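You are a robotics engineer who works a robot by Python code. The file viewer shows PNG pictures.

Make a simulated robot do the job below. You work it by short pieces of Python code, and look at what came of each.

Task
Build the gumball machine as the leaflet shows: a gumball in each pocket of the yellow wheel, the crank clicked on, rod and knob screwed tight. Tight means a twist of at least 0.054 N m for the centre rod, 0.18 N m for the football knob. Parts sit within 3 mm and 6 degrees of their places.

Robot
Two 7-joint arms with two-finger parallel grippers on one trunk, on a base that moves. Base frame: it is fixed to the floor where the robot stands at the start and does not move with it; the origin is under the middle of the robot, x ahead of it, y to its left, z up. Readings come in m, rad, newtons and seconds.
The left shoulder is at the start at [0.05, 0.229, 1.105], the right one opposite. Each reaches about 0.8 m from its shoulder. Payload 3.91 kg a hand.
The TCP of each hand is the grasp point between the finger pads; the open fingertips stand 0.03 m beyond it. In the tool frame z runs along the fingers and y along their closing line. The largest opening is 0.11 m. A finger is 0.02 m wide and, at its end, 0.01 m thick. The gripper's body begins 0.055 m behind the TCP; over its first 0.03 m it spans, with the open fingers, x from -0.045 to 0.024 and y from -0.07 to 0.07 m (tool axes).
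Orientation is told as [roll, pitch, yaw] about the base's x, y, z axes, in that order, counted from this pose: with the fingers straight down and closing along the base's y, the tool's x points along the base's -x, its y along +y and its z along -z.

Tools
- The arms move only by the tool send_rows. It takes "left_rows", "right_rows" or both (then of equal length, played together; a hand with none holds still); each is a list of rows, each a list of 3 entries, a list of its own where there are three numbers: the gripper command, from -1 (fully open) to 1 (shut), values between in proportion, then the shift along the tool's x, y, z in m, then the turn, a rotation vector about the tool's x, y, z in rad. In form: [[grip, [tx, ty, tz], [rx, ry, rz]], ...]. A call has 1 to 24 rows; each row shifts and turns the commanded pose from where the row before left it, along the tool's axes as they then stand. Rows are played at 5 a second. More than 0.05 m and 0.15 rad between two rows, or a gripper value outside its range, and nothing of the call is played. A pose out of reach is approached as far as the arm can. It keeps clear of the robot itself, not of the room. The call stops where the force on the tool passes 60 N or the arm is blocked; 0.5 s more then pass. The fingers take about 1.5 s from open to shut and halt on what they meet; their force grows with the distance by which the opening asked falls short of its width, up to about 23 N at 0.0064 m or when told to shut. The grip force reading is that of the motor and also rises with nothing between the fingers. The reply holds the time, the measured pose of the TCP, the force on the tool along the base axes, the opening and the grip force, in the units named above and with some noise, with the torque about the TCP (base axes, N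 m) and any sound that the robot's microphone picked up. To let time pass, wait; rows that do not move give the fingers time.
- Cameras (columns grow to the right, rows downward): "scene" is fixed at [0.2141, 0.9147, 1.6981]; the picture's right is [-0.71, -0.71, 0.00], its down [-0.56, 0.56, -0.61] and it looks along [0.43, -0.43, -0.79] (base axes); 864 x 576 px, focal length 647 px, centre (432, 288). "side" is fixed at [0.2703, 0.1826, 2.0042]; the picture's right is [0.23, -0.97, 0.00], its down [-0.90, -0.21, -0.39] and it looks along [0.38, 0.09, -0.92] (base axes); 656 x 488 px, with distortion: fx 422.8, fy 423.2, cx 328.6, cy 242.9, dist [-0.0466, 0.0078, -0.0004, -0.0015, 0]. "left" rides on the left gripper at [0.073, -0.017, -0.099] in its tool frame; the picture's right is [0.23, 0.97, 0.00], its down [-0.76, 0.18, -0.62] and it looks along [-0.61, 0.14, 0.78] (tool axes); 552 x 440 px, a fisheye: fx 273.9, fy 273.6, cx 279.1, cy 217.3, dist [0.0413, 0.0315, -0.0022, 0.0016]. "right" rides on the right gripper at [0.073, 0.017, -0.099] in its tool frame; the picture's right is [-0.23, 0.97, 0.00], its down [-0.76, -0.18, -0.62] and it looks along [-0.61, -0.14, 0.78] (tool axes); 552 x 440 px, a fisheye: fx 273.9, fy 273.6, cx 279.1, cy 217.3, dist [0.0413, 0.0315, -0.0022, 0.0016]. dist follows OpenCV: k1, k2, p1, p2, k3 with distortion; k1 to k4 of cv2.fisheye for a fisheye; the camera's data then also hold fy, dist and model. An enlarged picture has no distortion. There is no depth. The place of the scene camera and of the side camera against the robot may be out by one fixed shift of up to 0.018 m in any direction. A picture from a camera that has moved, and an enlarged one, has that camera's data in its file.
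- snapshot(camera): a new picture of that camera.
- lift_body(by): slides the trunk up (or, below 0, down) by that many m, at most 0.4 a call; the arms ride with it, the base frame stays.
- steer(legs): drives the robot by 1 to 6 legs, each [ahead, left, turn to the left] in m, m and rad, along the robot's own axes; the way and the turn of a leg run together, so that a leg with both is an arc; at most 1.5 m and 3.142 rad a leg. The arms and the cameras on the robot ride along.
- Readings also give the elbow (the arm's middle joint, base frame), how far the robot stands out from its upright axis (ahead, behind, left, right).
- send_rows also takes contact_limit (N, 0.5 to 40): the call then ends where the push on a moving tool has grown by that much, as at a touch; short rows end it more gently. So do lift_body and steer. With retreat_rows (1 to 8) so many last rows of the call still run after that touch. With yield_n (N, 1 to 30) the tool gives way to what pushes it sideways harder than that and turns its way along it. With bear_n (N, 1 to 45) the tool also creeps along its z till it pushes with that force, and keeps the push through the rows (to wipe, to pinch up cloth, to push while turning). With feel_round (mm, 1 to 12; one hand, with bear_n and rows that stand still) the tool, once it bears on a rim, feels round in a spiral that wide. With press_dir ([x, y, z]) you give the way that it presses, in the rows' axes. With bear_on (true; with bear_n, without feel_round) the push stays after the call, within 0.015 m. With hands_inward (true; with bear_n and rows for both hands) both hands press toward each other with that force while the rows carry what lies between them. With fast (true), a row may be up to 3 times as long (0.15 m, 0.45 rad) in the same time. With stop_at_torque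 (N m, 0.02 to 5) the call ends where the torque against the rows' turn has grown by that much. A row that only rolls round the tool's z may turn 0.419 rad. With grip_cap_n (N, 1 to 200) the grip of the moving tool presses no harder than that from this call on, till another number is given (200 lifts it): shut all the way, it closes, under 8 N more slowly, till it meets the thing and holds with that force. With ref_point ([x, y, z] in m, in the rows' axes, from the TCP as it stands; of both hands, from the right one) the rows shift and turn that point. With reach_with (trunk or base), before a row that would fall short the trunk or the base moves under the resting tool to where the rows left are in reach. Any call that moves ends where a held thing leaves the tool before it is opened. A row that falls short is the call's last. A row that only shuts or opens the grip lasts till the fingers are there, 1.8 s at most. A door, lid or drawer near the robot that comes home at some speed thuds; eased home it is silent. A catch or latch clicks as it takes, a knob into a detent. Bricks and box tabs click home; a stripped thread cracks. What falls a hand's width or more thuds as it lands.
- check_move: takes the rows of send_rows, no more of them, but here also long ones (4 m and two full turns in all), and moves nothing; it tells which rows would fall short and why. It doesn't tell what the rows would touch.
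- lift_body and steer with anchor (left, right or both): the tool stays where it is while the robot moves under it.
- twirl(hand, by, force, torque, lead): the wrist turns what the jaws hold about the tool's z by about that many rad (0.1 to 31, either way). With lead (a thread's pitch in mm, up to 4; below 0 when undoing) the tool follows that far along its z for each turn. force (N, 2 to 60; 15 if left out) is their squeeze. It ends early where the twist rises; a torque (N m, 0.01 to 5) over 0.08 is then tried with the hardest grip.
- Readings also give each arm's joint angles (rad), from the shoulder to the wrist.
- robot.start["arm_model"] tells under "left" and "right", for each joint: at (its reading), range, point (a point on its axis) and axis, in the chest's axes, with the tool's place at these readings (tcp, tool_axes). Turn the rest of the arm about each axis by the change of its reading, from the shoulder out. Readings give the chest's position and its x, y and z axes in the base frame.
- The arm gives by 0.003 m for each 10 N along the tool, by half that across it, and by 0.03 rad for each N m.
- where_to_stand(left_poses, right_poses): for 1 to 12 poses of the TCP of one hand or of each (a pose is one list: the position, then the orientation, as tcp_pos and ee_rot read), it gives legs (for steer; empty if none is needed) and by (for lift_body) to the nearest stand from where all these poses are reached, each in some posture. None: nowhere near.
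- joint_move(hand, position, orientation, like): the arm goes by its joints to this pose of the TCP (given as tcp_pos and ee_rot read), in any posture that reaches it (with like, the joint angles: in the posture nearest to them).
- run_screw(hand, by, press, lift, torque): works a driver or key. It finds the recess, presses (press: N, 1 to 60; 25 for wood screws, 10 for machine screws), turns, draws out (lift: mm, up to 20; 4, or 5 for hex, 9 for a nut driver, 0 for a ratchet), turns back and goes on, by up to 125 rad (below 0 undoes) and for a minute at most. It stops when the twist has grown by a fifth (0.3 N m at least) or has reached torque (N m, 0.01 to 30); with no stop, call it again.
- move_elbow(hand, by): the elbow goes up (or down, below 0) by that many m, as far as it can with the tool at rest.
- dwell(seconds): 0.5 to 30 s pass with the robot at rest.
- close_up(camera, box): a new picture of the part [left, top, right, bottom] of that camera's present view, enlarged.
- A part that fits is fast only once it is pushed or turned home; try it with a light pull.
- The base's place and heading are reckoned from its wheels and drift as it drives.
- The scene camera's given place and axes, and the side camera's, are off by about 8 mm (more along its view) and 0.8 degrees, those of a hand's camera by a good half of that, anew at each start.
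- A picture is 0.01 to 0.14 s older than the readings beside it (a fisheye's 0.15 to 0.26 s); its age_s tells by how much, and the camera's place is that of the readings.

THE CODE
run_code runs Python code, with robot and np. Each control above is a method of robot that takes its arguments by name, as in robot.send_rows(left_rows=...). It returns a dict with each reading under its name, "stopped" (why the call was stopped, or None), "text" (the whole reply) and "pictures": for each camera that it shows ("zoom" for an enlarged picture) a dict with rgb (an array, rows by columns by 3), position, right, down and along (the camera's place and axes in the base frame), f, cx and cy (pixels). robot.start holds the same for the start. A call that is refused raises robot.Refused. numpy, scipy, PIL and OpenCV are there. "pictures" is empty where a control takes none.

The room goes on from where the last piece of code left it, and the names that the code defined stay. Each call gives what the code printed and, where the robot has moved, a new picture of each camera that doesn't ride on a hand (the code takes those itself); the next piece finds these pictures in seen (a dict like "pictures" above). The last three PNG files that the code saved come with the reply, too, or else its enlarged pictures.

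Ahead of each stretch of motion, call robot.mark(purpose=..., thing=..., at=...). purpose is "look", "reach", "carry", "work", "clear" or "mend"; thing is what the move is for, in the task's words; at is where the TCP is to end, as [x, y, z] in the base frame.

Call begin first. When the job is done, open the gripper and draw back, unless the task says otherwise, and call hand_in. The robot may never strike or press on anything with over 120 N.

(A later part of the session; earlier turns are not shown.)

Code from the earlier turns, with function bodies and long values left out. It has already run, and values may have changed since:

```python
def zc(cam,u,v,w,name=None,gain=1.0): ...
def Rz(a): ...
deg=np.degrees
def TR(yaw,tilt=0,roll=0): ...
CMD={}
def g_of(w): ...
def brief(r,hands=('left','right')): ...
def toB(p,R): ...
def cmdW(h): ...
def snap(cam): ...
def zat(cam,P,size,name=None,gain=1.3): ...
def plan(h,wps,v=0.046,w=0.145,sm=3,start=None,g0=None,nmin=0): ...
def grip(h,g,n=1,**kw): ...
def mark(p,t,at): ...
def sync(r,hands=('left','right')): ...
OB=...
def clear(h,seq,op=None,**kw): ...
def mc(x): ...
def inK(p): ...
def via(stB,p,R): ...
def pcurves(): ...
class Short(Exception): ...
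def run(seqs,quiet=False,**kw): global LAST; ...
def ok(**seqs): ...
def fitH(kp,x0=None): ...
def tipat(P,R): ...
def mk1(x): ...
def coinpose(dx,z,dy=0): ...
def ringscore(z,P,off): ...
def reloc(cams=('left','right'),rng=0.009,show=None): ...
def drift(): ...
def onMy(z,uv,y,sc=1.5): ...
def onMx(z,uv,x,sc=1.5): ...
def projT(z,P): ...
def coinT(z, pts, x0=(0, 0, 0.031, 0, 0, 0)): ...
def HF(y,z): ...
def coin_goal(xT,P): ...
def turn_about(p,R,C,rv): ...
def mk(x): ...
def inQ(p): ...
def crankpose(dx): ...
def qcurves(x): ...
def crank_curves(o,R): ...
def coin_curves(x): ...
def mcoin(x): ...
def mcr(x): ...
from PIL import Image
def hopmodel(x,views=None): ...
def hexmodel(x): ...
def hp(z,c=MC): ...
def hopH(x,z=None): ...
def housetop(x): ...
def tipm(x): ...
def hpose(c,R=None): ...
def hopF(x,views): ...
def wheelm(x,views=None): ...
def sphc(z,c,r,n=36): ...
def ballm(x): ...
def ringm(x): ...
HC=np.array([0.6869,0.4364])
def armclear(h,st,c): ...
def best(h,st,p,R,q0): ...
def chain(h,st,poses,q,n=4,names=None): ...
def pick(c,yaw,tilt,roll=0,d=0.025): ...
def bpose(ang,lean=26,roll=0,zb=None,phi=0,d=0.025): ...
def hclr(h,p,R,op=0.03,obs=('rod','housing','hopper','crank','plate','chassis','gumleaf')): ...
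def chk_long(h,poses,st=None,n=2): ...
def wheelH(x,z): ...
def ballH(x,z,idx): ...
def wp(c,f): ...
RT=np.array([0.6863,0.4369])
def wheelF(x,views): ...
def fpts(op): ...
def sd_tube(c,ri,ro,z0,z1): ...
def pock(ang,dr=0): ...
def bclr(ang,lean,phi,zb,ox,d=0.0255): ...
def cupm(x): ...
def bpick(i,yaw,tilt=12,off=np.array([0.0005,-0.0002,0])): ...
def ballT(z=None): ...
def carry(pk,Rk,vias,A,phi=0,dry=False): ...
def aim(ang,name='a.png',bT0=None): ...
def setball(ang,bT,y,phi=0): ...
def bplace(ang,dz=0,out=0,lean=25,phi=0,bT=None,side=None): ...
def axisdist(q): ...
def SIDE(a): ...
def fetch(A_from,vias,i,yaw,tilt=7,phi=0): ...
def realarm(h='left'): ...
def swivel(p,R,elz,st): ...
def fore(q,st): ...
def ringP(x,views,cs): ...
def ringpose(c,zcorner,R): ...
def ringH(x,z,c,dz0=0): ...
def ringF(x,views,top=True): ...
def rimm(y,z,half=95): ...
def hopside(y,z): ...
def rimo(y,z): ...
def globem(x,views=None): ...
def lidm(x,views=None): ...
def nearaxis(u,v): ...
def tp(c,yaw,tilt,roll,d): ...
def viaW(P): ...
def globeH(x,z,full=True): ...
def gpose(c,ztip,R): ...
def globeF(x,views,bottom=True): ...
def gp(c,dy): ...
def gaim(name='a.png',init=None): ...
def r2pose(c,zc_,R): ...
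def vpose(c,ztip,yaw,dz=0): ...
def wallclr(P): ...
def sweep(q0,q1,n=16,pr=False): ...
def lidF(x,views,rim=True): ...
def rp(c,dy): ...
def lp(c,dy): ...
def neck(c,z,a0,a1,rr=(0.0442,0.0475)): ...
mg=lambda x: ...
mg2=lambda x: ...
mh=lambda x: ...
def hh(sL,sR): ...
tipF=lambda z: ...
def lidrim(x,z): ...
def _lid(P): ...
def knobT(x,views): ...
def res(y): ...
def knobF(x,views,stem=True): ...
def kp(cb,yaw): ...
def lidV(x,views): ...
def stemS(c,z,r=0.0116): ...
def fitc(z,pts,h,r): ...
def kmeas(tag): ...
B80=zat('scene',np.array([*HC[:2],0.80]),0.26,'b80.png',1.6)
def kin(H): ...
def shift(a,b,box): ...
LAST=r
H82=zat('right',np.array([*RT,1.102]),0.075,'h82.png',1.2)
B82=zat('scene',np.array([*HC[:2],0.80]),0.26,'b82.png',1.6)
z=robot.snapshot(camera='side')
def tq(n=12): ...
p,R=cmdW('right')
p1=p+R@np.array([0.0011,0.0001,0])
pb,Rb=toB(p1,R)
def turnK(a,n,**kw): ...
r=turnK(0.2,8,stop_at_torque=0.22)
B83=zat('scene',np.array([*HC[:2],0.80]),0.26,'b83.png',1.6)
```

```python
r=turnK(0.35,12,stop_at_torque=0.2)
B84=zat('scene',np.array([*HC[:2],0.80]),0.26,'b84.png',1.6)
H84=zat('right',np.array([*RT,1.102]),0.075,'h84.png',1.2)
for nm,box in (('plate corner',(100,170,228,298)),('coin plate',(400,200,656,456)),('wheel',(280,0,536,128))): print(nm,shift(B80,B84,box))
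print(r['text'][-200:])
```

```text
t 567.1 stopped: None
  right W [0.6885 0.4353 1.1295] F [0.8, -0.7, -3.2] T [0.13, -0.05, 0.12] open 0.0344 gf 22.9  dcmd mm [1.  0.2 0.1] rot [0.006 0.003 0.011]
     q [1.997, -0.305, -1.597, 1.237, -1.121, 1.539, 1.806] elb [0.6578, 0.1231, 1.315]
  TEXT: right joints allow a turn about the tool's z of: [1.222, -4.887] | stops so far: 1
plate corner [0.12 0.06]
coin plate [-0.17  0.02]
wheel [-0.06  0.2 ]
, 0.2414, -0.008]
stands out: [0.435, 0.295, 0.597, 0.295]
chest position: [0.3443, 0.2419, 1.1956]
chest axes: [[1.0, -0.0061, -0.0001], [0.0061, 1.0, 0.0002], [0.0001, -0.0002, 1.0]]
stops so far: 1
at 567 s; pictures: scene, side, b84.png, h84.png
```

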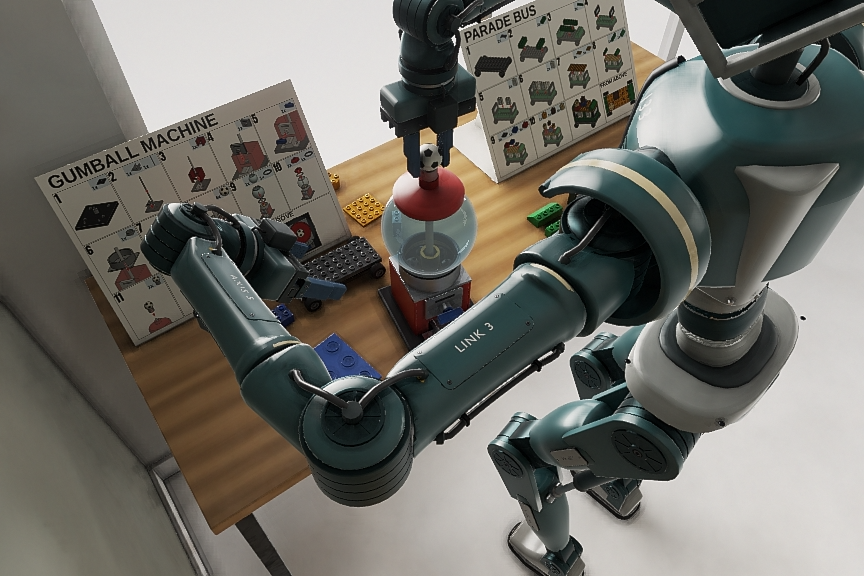

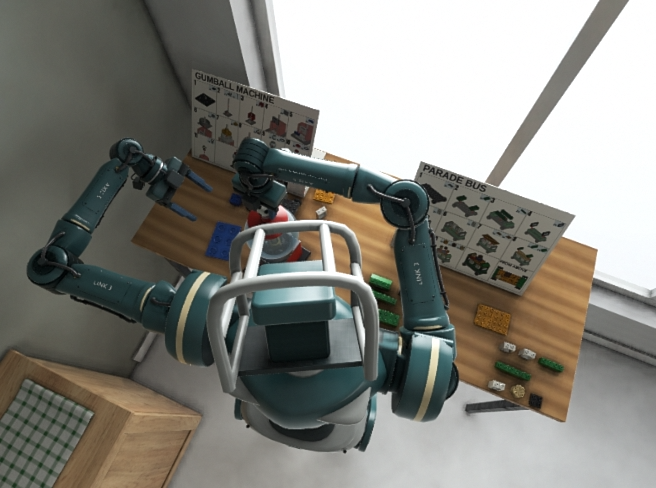

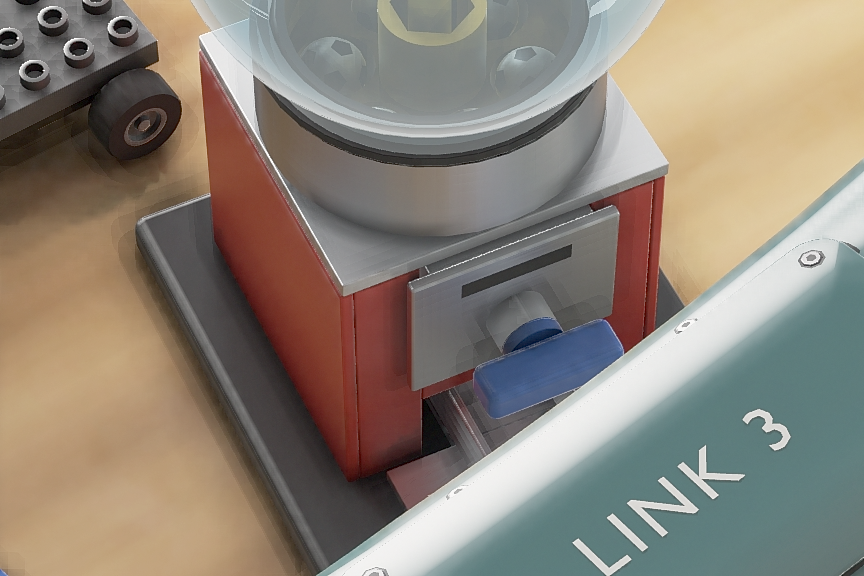

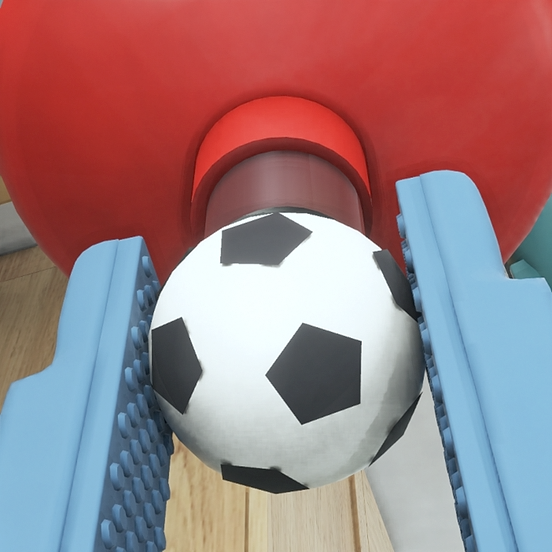

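```python
def turnK(a,n,dz=0,**kw):
    p0,R0=CMD['right'][:2]
    r=run({'right':[(p0+np.array([0,0,-dz*min(1,(i+1)/3)]),R0@Rz(a*(i+1)/n),1) for i in range(n)]},**kw); return r
r=turnK(0.36,12,dz=0.0022,stop_at_torque=0.13)
B85=zat('scene',np.array([*HC[:2],0.80]),0.26,'b85.png',1.6)
H85=zat('right',np.array([*RT,1.102]),0.075,'h85.png',1.2)
for nm,box in (('plate corner',(100,170,228,298)),('coin plate',(400,200,656,456)),('wheel',(280,0,536,128))): print(nm,shift(B80,B85,box))
print(r['text'][-200:])
```

```text
t 569.7 stopped: None
  right W [0.6873 0.4343 1.1292] F [2.7, -1.3, 7.3] T [0.15, -0.14, 0.18] open 0.0344 gf 23.6  dcmd mm [-0.2 -0.8  2. ] rot [ 0.012 -0.007  0.012]
     q [2.03, -0.302, -1.632, 1.25, -1.082, 1.503, 2.157] elb [0.6536, 0.125, 1.3227]
  TEXT: right joints allow a turn about the tool's z of: [0.873, -5.236] | stops so far: 1
plate corner [0.13 0.04]
coin plate [-0.29  0.11]
wheel [-0.    0.26]
 [0.3452, 0.2414, -0.01]
stands out: [0.422, 0.295, 0.596, 0.295]
chest position: [0.3443, 0.2418, 1.1957]
chest axes: [[1.0, -0.0062, 0.0], [0.0062, 1.0, 0.0003], [0.0, -0.0003, 1.0]]
stops so far: 1
at 570 s; pictures: scene, side, b85.png, h85.png
```

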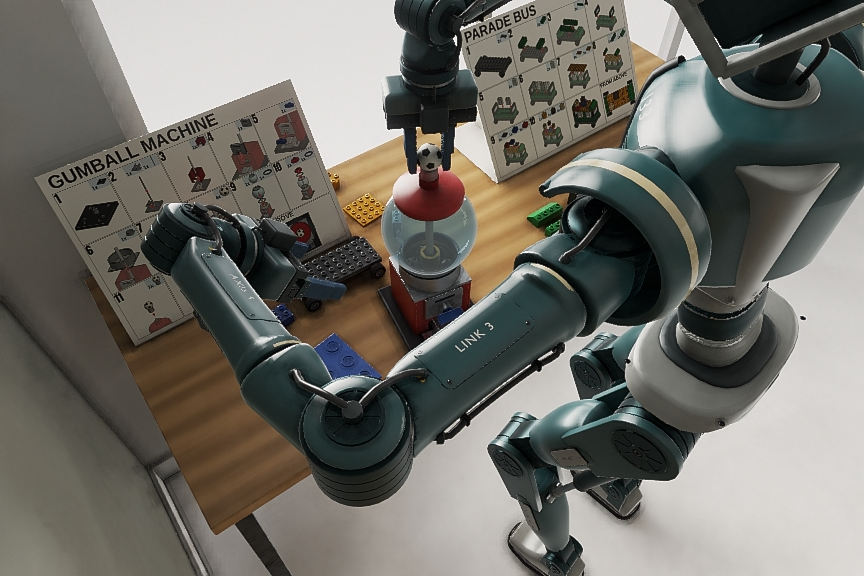

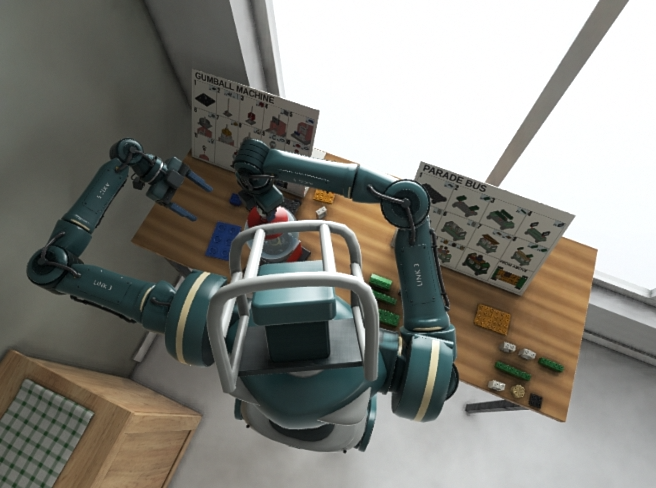

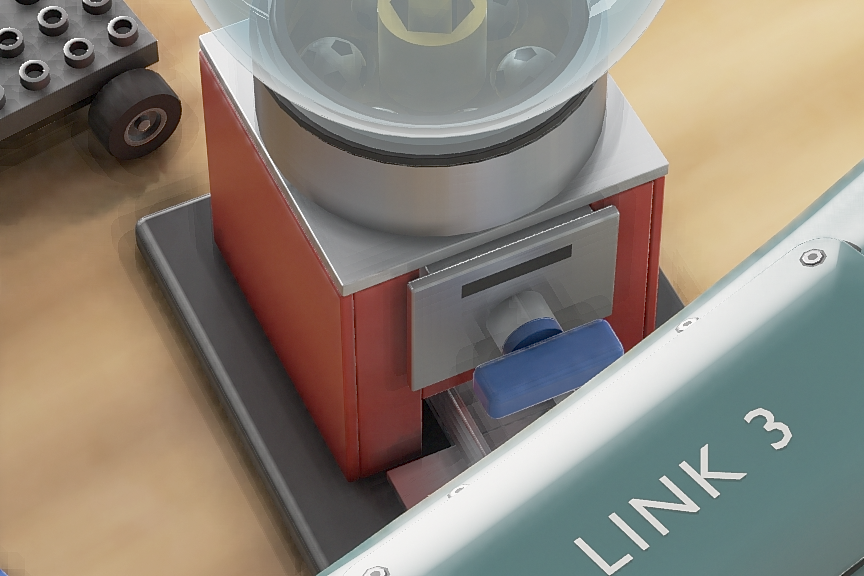

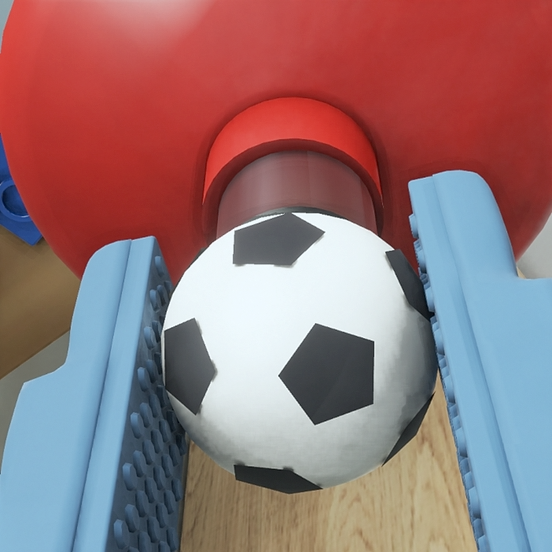

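```python
p0,R0=CMD['right'][:2]
n=12
r=run({'right':[(p0+np.array([0.0006,-0.0003,0.0003])*min(1,(i+1)/3),R0@Rz(0.38*(i+1)/n),1) for i in range(n)]},stop_at_torque=0.11)
B86=zat('scene',np.array([*HC[:2],0.80]),0.26,'b86.png',1.6)
H86=zat('right',np.array([*RT,1.102]),0.075,'h86.png',1.2)
for nm,box in (('plate corner',(100,170,228,298)),('coin plate',(400,200,656,456)),('wheel',(280,0,536,128))): print(nm,shift(B80,B86,box))
print(r['text'][-200:])
```

```text
t 572.6 stopped: None
  right W [0.6874 0.4344 1.129 ] F [-3.2, -1.9, 3.9] T [0.14, -0.17, 0.25] open 0.0344 gf 23.4  dcmd mm [-0.7 -0.4  1.5] rot [ 0.004 -0.006  0.015]
     q [2.068, -0.309, -1.676, 1.243, -1.028, 1.477, 2.513] elb [0.6472, 0.1219, 1.3324]
  TEXT: right joints allow a turn about the tool's z of: [0.524, -5.585] | stops so far: 1
plate corner [ 0.17 -0.06]
coin plate [-0.09  0.2 ]
wheel [-0.06  0.21]
52, 0.2414, -0.008]
stands out: [0.422, 0.295, 0.596, 0.295]
chest position: [0.3437, 0.2419, 1.1957]
chest axes: [[1.0, -0.006, 0.0007], [0.006, 1.0, 0.0003], [-0.0007, -0.0003, 1.0]]
stops so far: 1
at 573 s; pictures: scene, side, b86.png, h86.png
```

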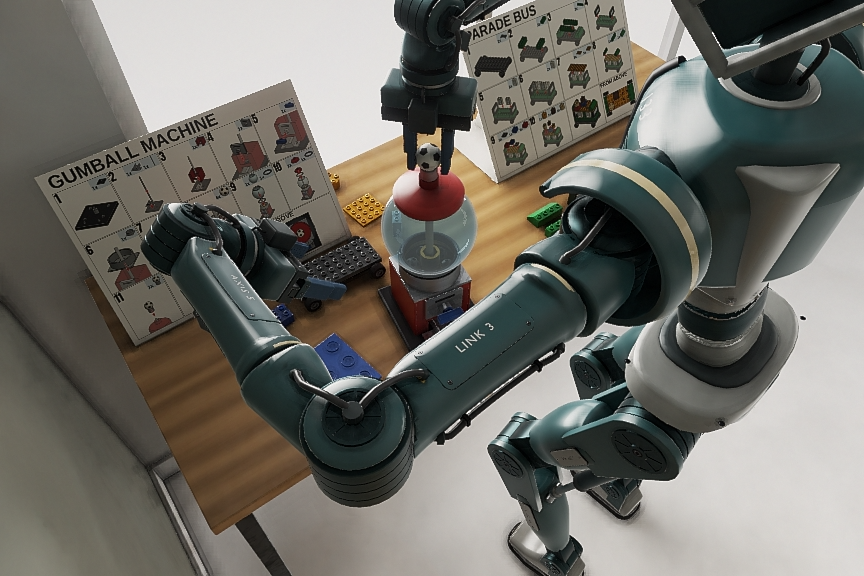

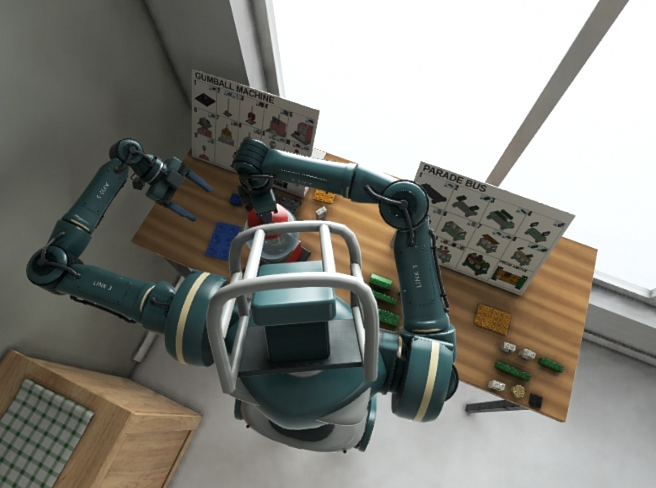

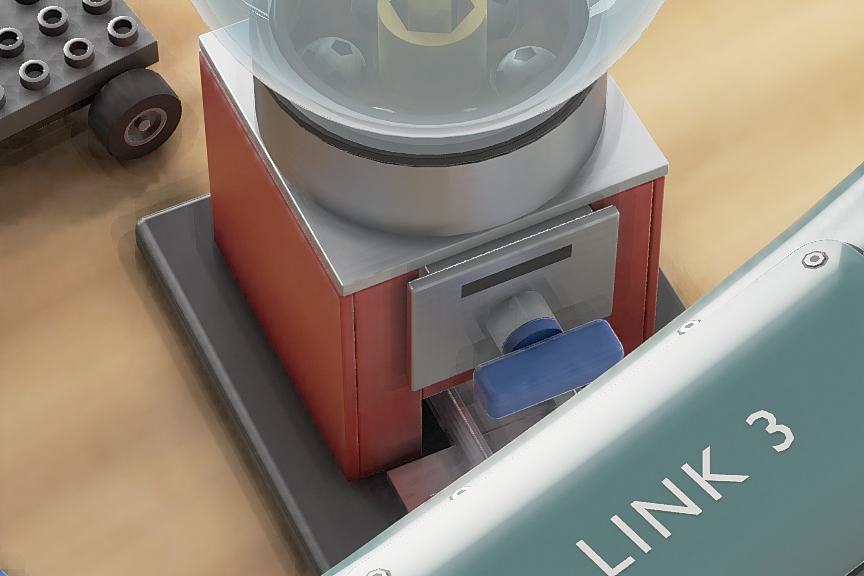

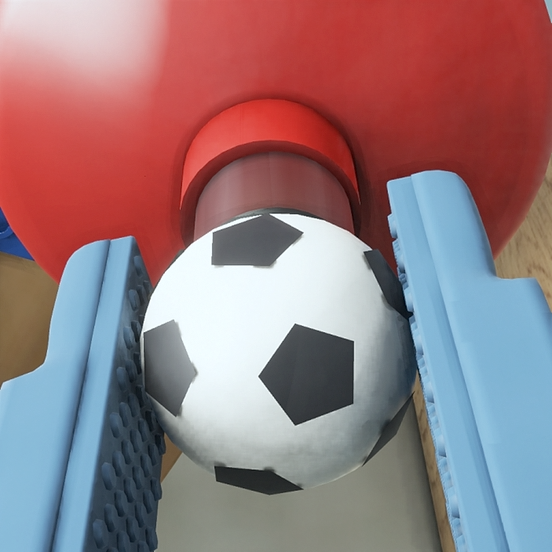

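```python
sync(LAST,['right'])
p,R=cmdW('right'); ex_=R[:,0].copy(); ex_[2]=0; ex_/=np.linalg.norm(ex_); yaw=deg(np.arctan2(ex_[1],ex_[0])); print(yaw)
OB['knob']=lambda P: np.minimum(np.linalg.norm(P-[0.6868,0.436,1.119],axis=1)-0.018,np.maximum(np.hypot(P[:,0]-0.6868,P[:,1]-0.436)-0.012,np.abs(P[:,2]-1.10)-0.016))
gO=g_of(0.07)
pe=np.array([0.745,0.26,1.17])
wps=[(p+0.03*ex_+[0,0,0.028],TR(yaw,0,180),g_of(0.075),0.02),(p+0.085*ex_+[0,0,0.042],TR(yaw+3,0,180),g_of(0.09),0.035),(pe,TR(yaw+12,0,180),-1,0.04)]
seq=plan('right',wps,g0=gO); seq+=[seq[-1]]
clear('right',seq); ok(right=seq)
mark('clear','football knob',pe)
grip('right',gO)
r=run({'right':seq}); sync(r,['right'])
F1=zat('scene',np.array([*HC[:2],0.96]),0.5,'f1.png',1.5)
F2=zat('right',np.array([*HC[:2],0.98]),0.36,'f2.png',1.2)
F3=zat('scene',np.array([*RT,1.104]),0.14,'f3.png')
```

```text
-57.854679497352805
right 10 rows; near: {('finger', 'knob'): (0.017, 0)} | ik err 0.0 q [ 2.2   0.2  -1.8   1.6  -0.96  1.49  2.1 ]
10 rows: every row is in reach
t 574.2 stopped: None
  right W [0.6873 0.4343 1.1291] F [-0.2, 0.1, 0.8] T [0.03, 0.01, -0.03] open 0.0703 gf 0.0  dcmd mm [-0.2 -0.3  0.1] rot [ 0.     0.001 -0.004]
     q [2.07, -0.307, -1.674, 1.248, -1.028, 1.475, 2.519] elb [0.648, 0.1248, 1.332]
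  TEXT: right joints allow a turn about the tool's z of: [0.524, -5.585] | stops so far: 1
t 576.4 stopped: None
  right W [0.7465 0.2595 1.168 ] F [-0.5, 0.2, -0.2] T [0.01, 0.01, 0.02] open 0.1099 gf 0.0  dcmd mm [ 1.5 -0.5 -2. ] rot [-0.003  0.007 -0.005]
     q [2.082, 0.222, -1.662, 1.592, -1.066, 1.593, 2.159] elb [0.6596, -0.0373, 1.3414]
  TEXT: right joints allow a turn about the tool's z of: [1.571, -5.236] | stops so far: 1
at 576 s; pictures: scene, side, f1.png, f2.png, f3.png
```

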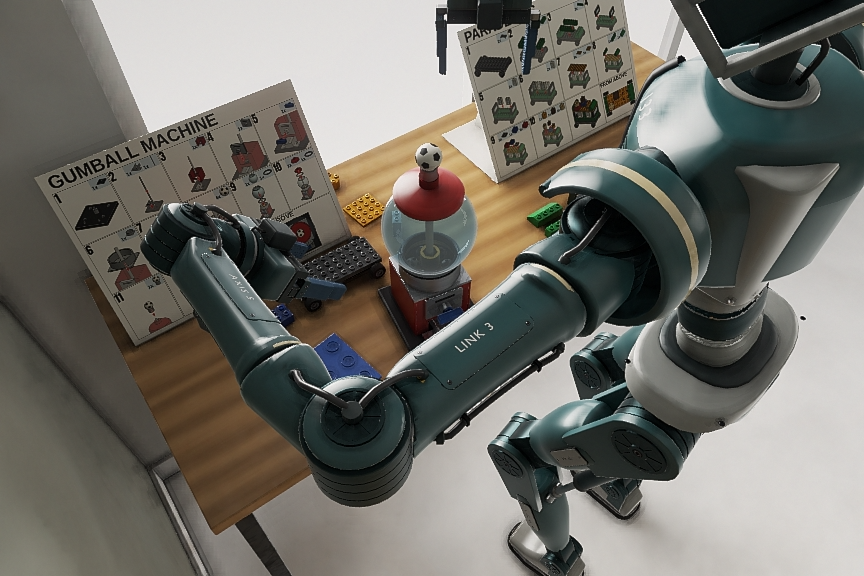

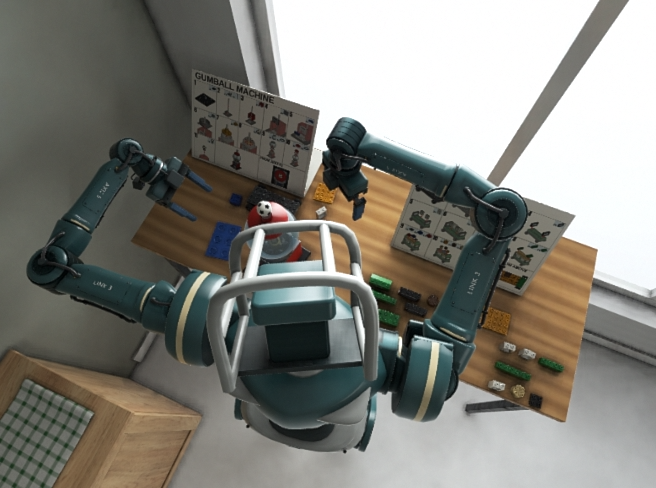

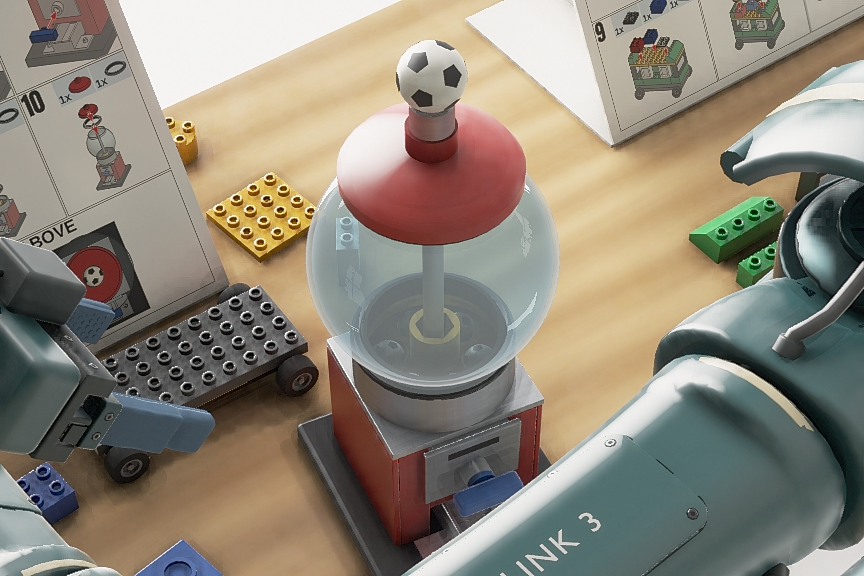

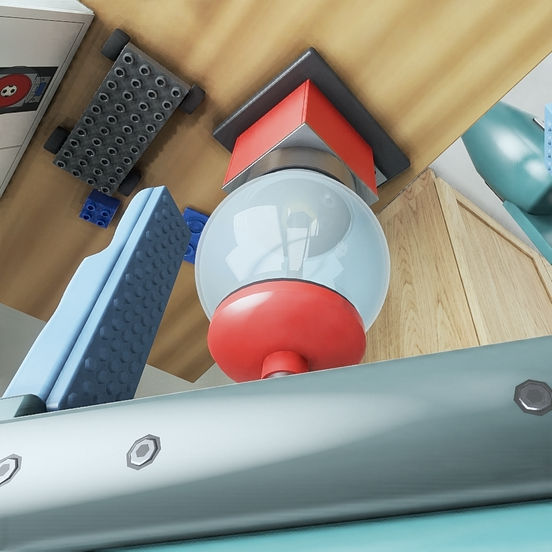

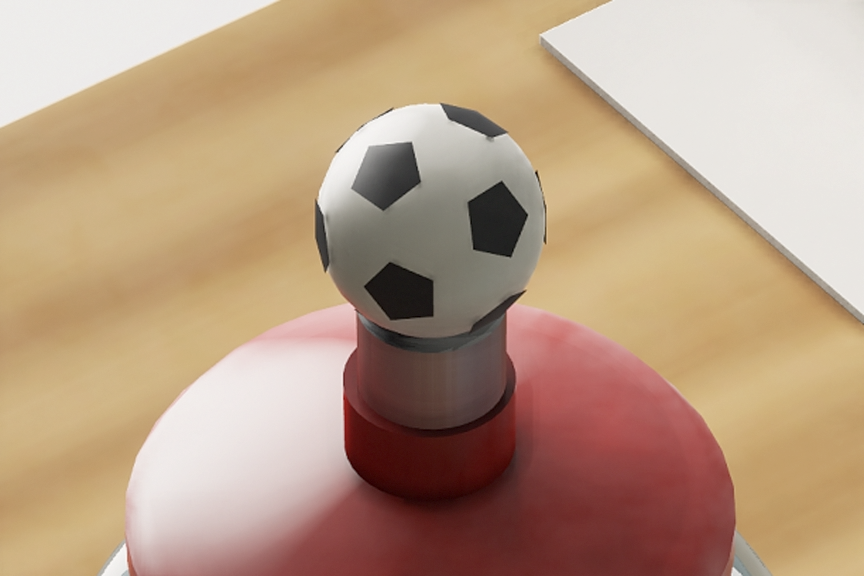

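```python
def stretch(z,box,sc):
    a=z['rgb'][box[1]:box[3],box[0]:box[2]].astype(np.float32); lo,hi=np.percentile(a,1),np.percentile(a,99.5)
    a=np.clip((a-lo)/(hi-lo),0,1)*255; return Image.fromarray(a.astype(np.uint8)).resize((int(a.shape[1]*sc),int(a.shape[0]*sc)),Image.BICUBIC)
def avg(cam,P,size,n=6):
    L=[zat(cam,P,size,None,1.0) for i in range(n)]; z=dict(L[0]); z['rgb']=np.mean([l['rgb'] for l in L],0); return z
Pw=np.array([*HC[:2],0.895])
Gs=avg('scene',Pw,0.2); Gd=avg('side',Pw,0.3); Gr=avg('right',Pw,0.16)
ims=[stretch(Gs,(230,100,640,470),1.35),stretch(Gd,(200,120,460,370),2),stretch(Gr,(100,100,450,450),1.43)]
o=Image.new('RGB',(sum(i.width for i in ims),500)); k=0
for i in ims: o.paste(i,(k,0)); k+=i.width
o.save('g.png')
a=robot.start['pictures']; s1=snap('scene'); s2=snap('side')
o=Image.new('RGB',(1312,488)); o.paste(Image.fromarray(a['side']['rgb']),(0,0)); o.paste(Image.fromarray(s2['rgb']),(656,0)); o.save('cmp_side.png')
o=Image.new('RGB',(1728,576)); o.paste(Image.fromarray(a['scene']['rgb']),(0,0)); o.paste(Image.fromarray(s1['rgb']),(864,0)); o.save('cmp_scene.png')
```

```text
at 576 s; pictures: g.png, cmp_side.png, cmp_scene.png
```

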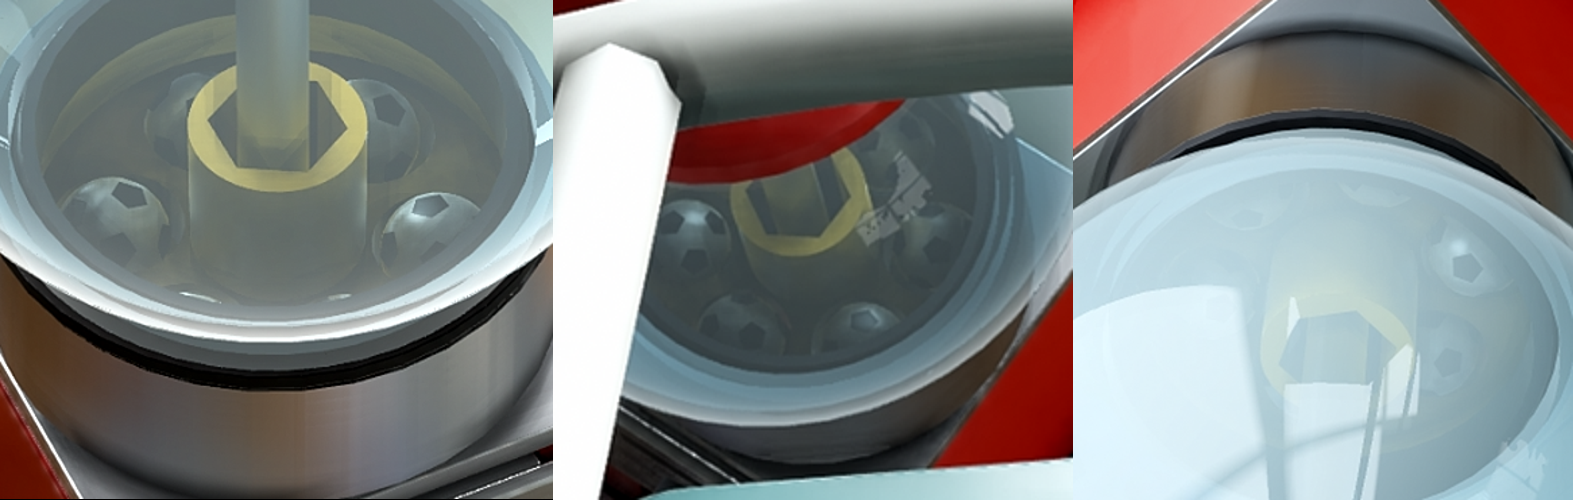

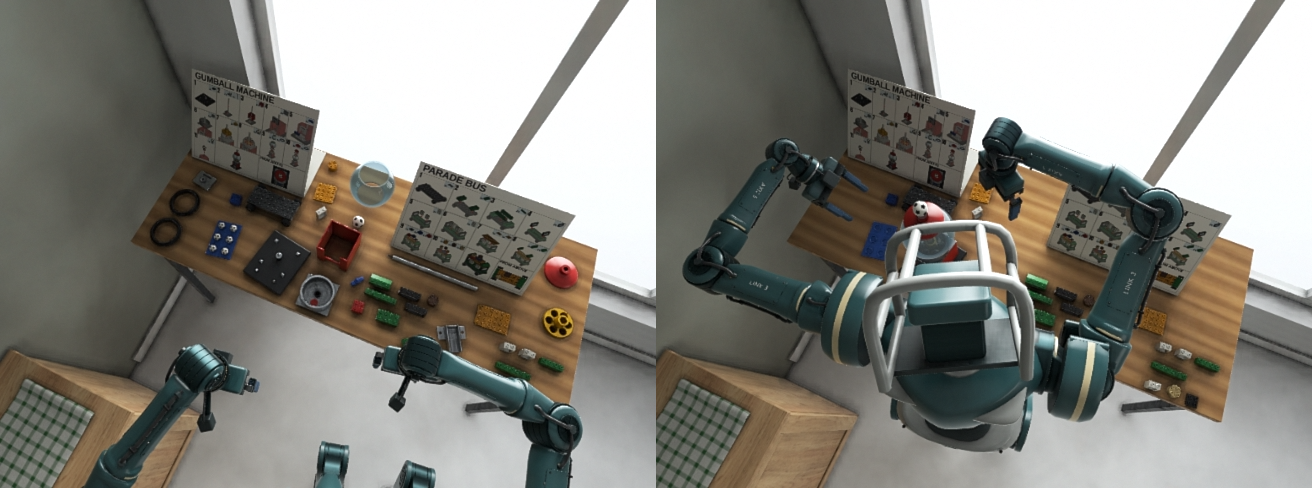

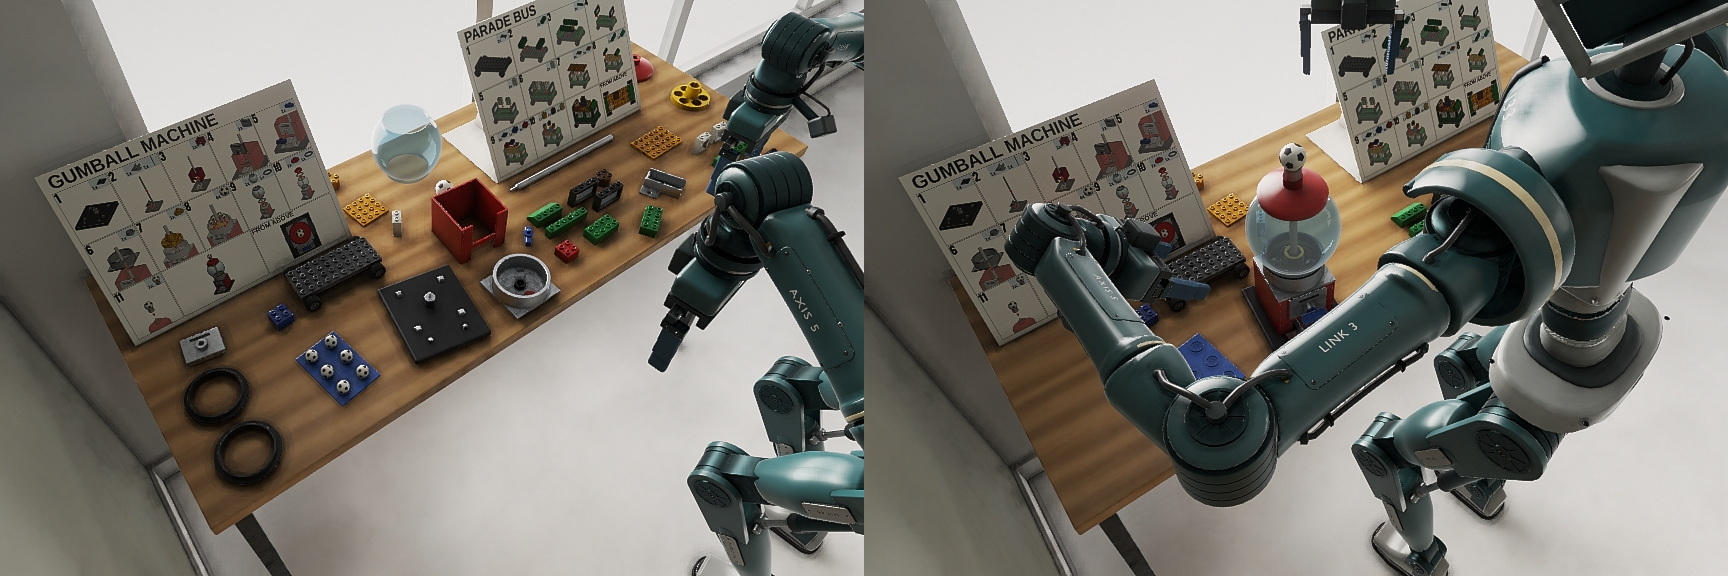

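```python
z=zc('scene',790,320,110,'speck.png',1.2)
z=zc('side',400,300,200,'bricks.png',1.2)
print(LAST['left_opening'],LAST['right_opening'],LAST['left_wrist_force'],LAST['right_wrist_force'])
```

```text
0.08 0.1099 [0.8, 0.2, -0.5] [-0.5, 0.2, -0.2]
at 576 s; pictures: speck.png, bricks.png
```

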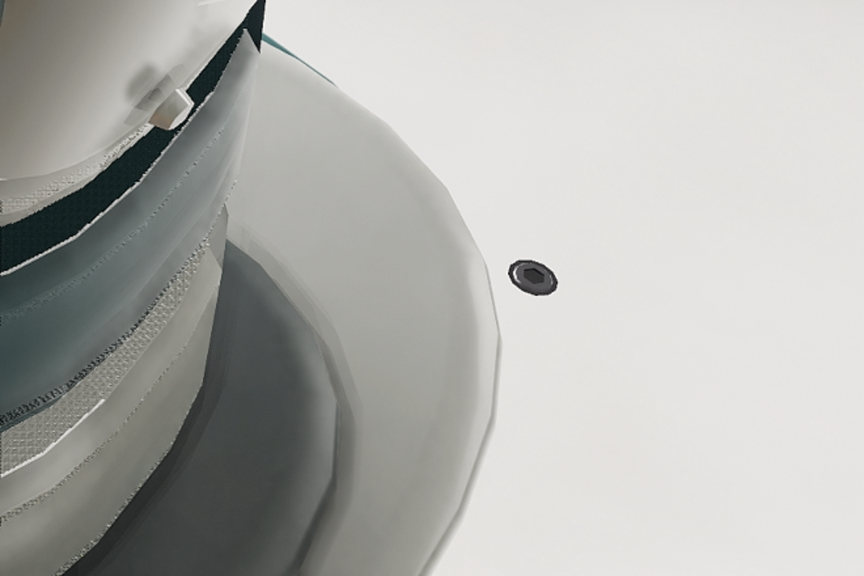

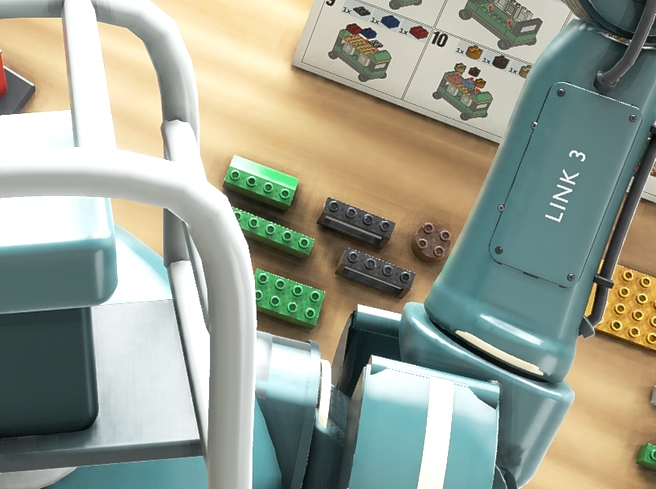

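Request:
hand_in()

```text
Handed in.
```

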